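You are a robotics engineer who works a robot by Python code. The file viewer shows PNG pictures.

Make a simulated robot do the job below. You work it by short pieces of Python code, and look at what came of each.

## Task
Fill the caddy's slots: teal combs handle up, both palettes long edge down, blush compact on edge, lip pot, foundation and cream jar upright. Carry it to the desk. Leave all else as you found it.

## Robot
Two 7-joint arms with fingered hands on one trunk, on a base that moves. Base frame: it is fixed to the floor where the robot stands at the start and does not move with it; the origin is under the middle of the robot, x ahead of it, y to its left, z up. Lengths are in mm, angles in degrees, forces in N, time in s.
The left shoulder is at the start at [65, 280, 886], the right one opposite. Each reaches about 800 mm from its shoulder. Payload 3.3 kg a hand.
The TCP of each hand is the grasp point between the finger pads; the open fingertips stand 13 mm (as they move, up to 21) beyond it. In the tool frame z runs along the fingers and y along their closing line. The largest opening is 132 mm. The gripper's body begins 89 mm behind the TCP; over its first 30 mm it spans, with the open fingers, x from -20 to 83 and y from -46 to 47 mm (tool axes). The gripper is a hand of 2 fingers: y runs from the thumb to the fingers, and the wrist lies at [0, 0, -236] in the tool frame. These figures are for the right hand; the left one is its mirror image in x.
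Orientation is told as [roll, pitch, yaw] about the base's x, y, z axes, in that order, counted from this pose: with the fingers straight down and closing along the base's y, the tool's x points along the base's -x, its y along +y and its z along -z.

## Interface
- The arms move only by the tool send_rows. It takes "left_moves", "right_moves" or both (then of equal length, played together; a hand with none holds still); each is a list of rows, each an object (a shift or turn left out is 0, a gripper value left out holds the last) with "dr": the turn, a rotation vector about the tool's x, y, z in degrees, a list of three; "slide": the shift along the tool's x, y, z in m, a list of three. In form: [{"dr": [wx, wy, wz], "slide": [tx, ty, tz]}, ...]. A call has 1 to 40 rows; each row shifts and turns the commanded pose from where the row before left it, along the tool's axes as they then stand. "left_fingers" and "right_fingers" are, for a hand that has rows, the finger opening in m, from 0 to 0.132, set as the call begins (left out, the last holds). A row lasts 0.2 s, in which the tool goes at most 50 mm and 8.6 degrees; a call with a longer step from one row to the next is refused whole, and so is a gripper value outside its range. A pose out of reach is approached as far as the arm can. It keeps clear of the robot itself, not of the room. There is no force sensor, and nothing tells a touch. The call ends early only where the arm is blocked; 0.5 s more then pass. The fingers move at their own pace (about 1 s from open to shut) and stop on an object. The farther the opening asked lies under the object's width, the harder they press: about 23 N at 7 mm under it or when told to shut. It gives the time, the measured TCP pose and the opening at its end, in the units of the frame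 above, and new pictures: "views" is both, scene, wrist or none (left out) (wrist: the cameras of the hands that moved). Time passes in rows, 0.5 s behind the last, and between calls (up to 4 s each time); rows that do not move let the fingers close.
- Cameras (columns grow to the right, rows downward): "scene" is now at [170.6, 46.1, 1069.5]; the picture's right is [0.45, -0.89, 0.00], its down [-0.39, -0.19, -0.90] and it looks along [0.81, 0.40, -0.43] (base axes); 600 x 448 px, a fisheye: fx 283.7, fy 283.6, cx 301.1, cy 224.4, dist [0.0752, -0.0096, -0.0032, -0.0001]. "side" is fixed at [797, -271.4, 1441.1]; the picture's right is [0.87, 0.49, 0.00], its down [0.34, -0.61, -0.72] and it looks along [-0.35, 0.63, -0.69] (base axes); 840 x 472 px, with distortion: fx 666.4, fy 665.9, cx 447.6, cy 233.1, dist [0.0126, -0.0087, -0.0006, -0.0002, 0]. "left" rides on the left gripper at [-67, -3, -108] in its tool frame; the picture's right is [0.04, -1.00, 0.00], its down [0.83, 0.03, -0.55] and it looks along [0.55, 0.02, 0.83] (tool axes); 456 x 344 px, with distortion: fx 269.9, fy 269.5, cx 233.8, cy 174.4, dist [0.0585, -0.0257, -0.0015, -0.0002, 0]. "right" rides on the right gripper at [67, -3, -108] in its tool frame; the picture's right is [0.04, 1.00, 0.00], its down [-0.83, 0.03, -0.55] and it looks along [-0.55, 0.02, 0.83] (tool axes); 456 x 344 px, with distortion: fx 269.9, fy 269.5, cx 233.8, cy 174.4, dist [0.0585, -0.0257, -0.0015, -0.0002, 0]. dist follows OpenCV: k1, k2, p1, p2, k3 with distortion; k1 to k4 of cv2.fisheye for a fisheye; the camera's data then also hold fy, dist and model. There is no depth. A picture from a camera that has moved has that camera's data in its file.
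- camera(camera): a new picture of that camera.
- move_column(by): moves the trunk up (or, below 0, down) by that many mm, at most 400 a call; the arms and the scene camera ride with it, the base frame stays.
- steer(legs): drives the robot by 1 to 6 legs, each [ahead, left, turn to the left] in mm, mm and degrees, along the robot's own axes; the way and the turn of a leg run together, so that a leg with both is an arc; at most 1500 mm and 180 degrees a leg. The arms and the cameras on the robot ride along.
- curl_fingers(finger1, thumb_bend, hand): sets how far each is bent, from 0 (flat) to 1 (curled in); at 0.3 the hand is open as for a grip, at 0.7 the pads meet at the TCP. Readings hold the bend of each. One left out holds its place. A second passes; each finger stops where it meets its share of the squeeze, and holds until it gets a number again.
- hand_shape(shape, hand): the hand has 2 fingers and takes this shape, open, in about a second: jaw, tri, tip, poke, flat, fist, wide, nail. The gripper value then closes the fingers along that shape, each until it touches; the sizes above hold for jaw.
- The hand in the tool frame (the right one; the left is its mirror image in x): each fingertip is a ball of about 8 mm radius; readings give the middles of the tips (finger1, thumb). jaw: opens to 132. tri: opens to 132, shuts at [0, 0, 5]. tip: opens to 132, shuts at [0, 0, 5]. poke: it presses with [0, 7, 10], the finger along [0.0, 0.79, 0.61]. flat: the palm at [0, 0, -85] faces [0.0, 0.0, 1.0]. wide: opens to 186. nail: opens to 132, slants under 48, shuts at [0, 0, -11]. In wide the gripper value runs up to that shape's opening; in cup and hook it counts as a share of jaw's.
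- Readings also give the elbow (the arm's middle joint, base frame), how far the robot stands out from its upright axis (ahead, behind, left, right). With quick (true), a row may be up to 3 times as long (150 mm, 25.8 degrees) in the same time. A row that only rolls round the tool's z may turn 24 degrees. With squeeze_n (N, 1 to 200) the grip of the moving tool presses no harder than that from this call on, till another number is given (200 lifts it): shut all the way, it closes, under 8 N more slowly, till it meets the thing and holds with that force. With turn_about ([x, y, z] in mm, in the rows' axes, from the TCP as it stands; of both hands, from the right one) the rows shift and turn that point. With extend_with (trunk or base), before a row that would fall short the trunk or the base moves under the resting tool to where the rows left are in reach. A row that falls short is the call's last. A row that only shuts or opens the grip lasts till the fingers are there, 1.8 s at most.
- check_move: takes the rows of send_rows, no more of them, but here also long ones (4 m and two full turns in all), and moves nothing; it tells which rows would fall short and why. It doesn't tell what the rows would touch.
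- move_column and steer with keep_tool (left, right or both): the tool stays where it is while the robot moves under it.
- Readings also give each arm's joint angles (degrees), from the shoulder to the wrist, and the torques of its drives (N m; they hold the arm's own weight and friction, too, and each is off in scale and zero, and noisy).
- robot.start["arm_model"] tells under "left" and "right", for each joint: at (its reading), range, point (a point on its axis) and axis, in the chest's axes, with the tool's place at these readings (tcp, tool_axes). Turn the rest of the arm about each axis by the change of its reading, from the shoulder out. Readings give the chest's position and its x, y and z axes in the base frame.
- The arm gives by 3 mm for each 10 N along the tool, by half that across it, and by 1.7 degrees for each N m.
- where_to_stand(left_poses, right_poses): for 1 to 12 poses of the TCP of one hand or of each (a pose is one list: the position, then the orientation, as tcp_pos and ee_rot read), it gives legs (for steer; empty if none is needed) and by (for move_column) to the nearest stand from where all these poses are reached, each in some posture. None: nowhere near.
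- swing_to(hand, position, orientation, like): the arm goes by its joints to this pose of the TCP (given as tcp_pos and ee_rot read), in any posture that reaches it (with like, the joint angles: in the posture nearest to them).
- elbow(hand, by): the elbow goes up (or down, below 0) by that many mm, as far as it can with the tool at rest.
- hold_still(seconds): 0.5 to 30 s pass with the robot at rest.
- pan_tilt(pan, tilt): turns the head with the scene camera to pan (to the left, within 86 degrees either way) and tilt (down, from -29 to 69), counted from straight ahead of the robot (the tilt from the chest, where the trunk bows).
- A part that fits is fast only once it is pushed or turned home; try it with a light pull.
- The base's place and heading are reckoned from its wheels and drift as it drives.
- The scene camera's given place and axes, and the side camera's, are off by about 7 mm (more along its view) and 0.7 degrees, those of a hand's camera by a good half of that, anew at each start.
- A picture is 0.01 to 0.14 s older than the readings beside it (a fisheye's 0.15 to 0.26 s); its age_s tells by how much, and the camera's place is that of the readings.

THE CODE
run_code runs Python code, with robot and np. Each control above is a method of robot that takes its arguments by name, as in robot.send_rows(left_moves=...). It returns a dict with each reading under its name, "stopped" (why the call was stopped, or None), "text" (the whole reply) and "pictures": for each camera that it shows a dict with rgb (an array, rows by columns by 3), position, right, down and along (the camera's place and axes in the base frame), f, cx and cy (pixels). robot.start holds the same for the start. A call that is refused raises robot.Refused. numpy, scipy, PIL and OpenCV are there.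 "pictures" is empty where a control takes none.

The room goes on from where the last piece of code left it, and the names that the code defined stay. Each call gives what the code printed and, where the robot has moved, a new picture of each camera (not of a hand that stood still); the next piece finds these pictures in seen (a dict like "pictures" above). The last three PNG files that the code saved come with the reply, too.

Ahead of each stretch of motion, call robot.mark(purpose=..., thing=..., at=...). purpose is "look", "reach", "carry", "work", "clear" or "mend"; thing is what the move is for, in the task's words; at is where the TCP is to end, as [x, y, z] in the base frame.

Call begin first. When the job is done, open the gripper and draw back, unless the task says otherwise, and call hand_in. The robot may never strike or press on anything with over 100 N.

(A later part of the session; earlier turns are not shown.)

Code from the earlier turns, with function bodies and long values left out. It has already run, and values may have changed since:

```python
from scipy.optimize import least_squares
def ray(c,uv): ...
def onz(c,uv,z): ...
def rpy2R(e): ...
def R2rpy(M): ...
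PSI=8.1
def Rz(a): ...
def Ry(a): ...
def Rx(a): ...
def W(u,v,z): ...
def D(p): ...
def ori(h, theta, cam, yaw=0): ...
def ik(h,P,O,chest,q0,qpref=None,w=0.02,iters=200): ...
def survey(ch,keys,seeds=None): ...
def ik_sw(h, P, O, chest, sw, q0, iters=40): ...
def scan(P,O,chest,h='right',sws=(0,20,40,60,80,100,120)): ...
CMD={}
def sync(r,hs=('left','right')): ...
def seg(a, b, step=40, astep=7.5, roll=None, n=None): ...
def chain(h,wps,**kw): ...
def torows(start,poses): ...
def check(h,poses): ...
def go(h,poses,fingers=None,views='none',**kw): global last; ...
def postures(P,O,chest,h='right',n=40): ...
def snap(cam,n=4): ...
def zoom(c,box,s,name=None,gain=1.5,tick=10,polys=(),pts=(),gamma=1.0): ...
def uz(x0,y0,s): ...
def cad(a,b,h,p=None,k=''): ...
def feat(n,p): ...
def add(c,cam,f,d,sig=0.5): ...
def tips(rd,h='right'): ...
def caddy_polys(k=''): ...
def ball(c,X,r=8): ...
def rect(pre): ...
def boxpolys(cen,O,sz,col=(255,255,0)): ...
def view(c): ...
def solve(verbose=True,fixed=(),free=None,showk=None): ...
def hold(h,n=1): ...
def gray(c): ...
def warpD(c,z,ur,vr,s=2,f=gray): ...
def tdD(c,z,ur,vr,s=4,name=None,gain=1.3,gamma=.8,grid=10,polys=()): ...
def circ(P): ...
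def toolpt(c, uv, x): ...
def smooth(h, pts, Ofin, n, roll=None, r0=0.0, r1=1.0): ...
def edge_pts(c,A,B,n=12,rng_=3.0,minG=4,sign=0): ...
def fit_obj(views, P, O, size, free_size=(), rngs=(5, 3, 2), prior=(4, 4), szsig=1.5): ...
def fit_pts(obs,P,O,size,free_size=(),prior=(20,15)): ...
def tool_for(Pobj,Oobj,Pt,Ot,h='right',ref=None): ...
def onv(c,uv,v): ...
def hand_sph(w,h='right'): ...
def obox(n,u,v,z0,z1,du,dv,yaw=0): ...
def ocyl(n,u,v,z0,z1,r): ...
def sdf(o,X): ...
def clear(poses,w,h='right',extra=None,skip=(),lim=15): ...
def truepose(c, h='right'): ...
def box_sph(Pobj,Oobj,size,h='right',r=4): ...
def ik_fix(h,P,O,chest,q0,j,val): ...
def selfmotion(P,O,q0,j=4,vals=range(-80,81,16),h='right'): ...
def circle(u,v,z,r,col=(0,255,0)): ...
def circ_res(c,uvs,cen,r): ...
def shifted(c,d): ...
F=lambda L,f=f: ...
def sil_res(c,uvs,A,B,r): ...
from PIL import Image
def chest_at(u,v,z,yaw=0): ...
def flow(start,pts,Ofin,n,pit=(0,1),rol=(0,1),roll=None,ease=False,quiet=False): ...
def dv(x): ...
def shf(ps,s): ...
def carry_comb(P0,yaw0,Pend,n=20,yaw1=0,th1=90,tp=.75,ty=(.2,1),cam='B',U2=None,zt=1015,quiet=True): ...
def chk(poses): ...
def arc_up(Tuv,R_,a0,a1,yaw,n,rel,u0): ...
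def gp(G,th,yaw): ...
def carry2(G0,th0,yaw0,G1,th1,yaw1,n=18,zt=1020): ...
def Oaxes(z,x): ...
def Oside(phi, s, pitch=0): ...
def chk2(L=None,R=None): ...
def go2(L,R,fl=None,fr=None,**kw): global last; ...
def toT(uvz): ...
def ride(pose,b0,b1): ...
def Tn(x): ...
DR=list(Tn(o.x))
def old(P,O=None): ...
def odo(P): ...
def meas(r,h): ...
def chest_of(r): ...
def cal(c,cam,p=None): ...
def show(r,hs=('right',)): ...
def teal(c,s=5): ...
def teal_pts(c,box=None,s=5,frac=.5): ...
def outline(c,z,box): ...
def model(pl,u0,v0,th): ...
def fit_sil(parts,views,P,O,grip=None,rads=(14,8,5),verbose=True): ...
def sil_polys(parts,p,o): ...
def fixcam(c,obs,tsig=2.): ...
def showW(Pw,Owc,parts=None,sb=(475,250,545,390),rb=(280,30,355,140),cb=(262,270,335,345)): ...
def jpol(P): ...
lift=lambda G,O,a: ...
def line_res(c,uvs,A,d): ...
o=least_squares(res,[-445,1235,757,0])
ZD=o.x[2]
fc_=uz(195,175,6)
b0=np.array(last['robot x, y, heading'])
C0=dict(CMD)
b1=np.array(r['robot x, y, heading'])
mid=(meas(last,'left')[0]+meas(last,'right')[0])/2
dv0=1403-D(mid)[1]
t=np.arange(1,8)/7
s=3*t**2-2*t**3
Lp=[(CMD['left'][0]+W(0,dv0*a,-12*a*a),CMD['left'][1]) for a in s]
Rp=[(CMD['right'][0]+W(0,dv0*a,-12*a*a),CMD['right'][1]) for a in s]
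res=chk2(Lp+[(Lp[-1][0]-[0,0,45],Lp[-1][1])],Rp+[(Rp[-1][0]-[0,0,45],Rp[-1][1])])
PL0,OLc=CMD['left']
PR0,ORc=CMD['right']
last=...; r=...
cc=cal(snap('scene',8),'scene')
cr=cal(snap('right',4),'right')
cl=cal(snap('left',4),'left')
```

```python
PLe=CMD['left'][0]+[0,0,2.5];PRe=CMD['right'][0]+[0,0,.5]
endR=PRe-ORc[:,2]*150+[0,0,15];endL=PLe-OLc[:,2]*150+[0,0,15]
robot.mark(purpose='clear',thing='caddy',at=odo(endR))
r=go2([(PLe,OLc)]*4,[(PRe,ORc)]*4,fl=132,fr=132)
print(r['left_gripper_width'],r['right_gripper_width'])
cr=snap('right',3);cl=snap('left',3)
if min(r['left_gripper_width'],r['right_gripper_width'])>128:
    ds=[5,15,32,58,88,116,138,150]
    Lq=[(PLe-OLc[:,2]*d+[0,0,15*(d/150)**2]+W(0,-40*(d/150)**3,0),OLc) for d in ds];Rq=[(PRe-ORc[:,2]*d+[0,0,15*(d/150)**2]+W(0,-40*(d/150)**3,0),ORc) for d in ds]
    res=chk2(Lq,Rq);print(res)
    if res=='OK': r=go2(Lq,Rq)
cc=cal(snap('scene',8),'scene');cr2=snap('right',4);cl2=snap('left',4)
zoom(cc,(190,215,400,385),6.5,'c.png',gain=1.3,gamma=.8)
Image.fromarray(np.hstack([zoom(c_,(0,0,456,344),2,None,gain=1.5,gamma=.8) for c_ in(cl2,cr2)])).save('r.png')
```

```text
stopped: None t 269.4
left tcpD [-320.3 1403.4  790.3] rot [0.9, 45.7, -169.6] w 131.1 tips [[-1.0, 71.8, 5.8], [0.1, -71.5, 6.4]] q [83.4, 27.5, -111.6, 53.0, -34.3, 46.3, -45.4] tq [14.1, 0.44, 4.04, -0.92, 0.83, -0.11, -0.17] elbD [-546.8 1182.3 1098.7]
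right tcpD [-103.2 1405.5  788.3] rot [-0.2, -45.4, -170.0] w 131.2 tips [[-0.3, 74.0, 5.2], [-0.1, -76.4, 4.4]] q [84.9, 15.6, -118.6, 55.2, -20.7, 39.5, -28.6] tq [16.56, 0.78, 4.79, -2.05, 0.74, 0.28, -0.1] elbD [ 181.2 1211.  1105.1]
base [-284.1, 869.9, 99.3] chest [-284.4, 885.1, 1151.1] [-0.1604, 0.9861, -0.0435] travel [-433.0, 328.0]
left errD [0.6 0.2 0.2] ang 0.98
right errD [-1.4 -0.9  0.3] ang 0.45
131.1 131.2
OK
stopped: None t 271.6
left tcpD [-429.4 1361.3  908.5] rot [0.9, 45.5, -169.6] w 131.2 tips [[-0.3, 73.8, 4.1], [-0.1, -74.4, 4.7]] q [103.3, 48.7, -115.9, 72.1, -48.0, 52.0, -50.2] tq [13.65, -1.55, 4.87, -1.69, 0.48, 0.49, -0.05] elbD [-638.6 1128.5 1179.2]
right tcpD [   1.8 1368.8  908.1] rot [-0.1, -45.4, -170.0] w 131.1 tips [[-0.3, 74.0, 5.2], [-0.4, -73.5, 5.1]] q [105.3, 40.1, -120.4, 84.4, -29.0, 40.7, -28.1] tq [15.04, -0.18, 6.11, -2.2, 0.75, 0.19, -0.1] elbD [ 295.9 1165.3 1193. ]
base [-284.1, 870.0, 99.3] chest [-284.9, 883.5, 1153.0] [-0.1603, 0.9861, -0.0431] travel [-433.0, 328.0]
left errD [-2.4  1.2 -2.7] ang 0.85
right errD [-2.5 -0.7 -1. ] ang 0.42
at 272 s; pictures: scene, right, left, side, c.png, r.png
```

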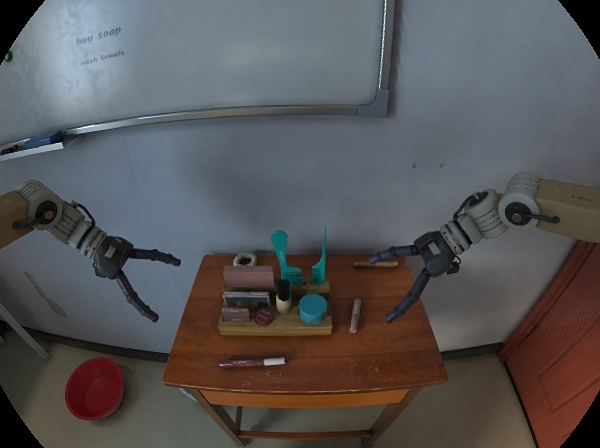

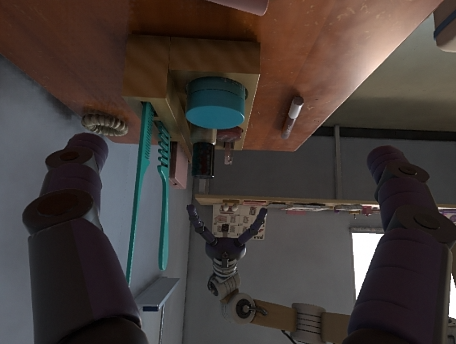

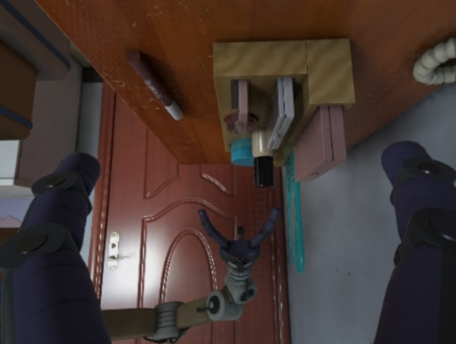

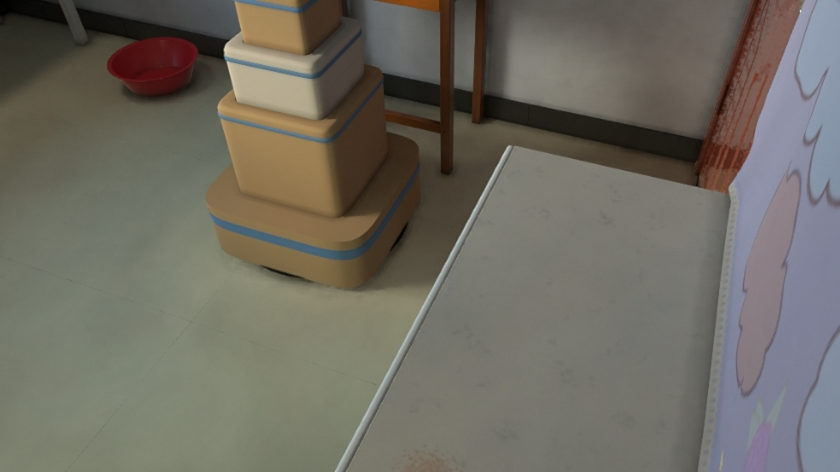

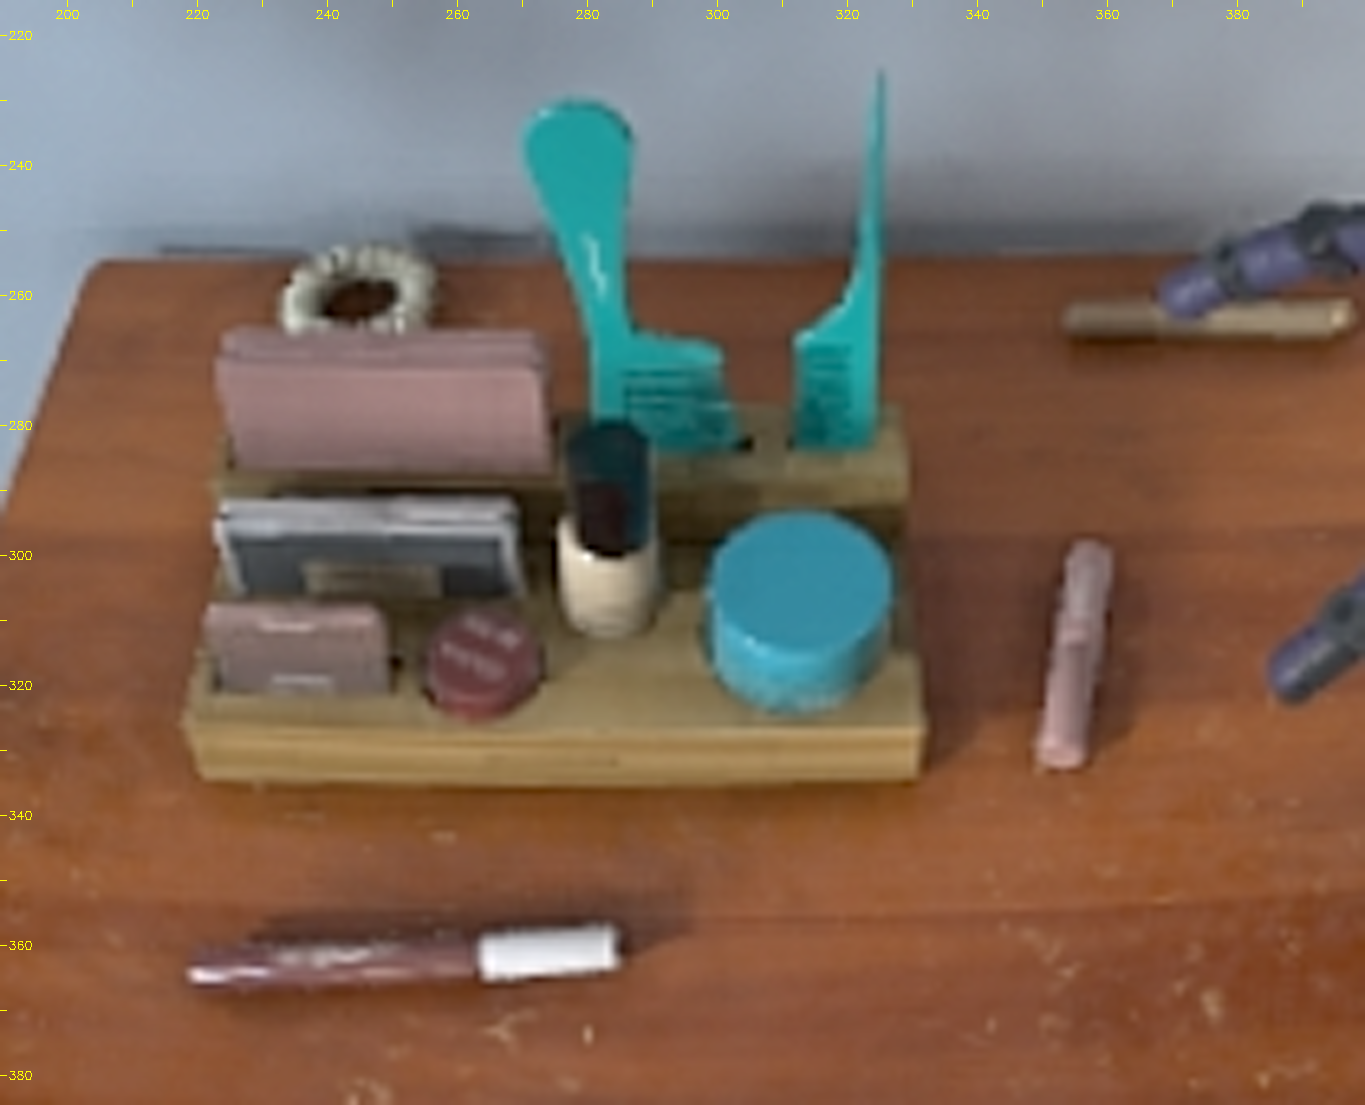

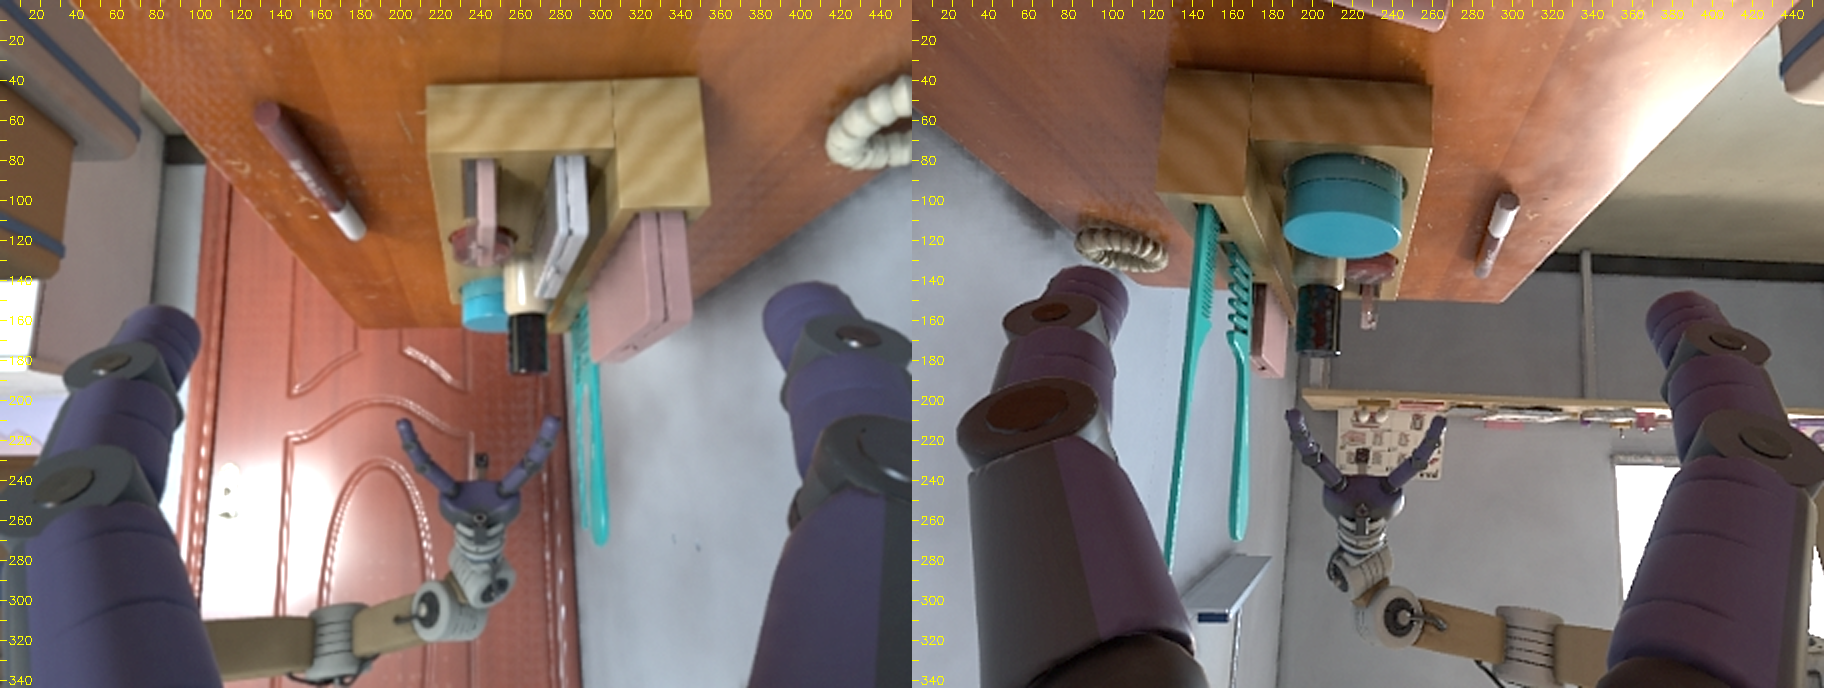

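Request:
hand_in()

```text
Handed in.
```

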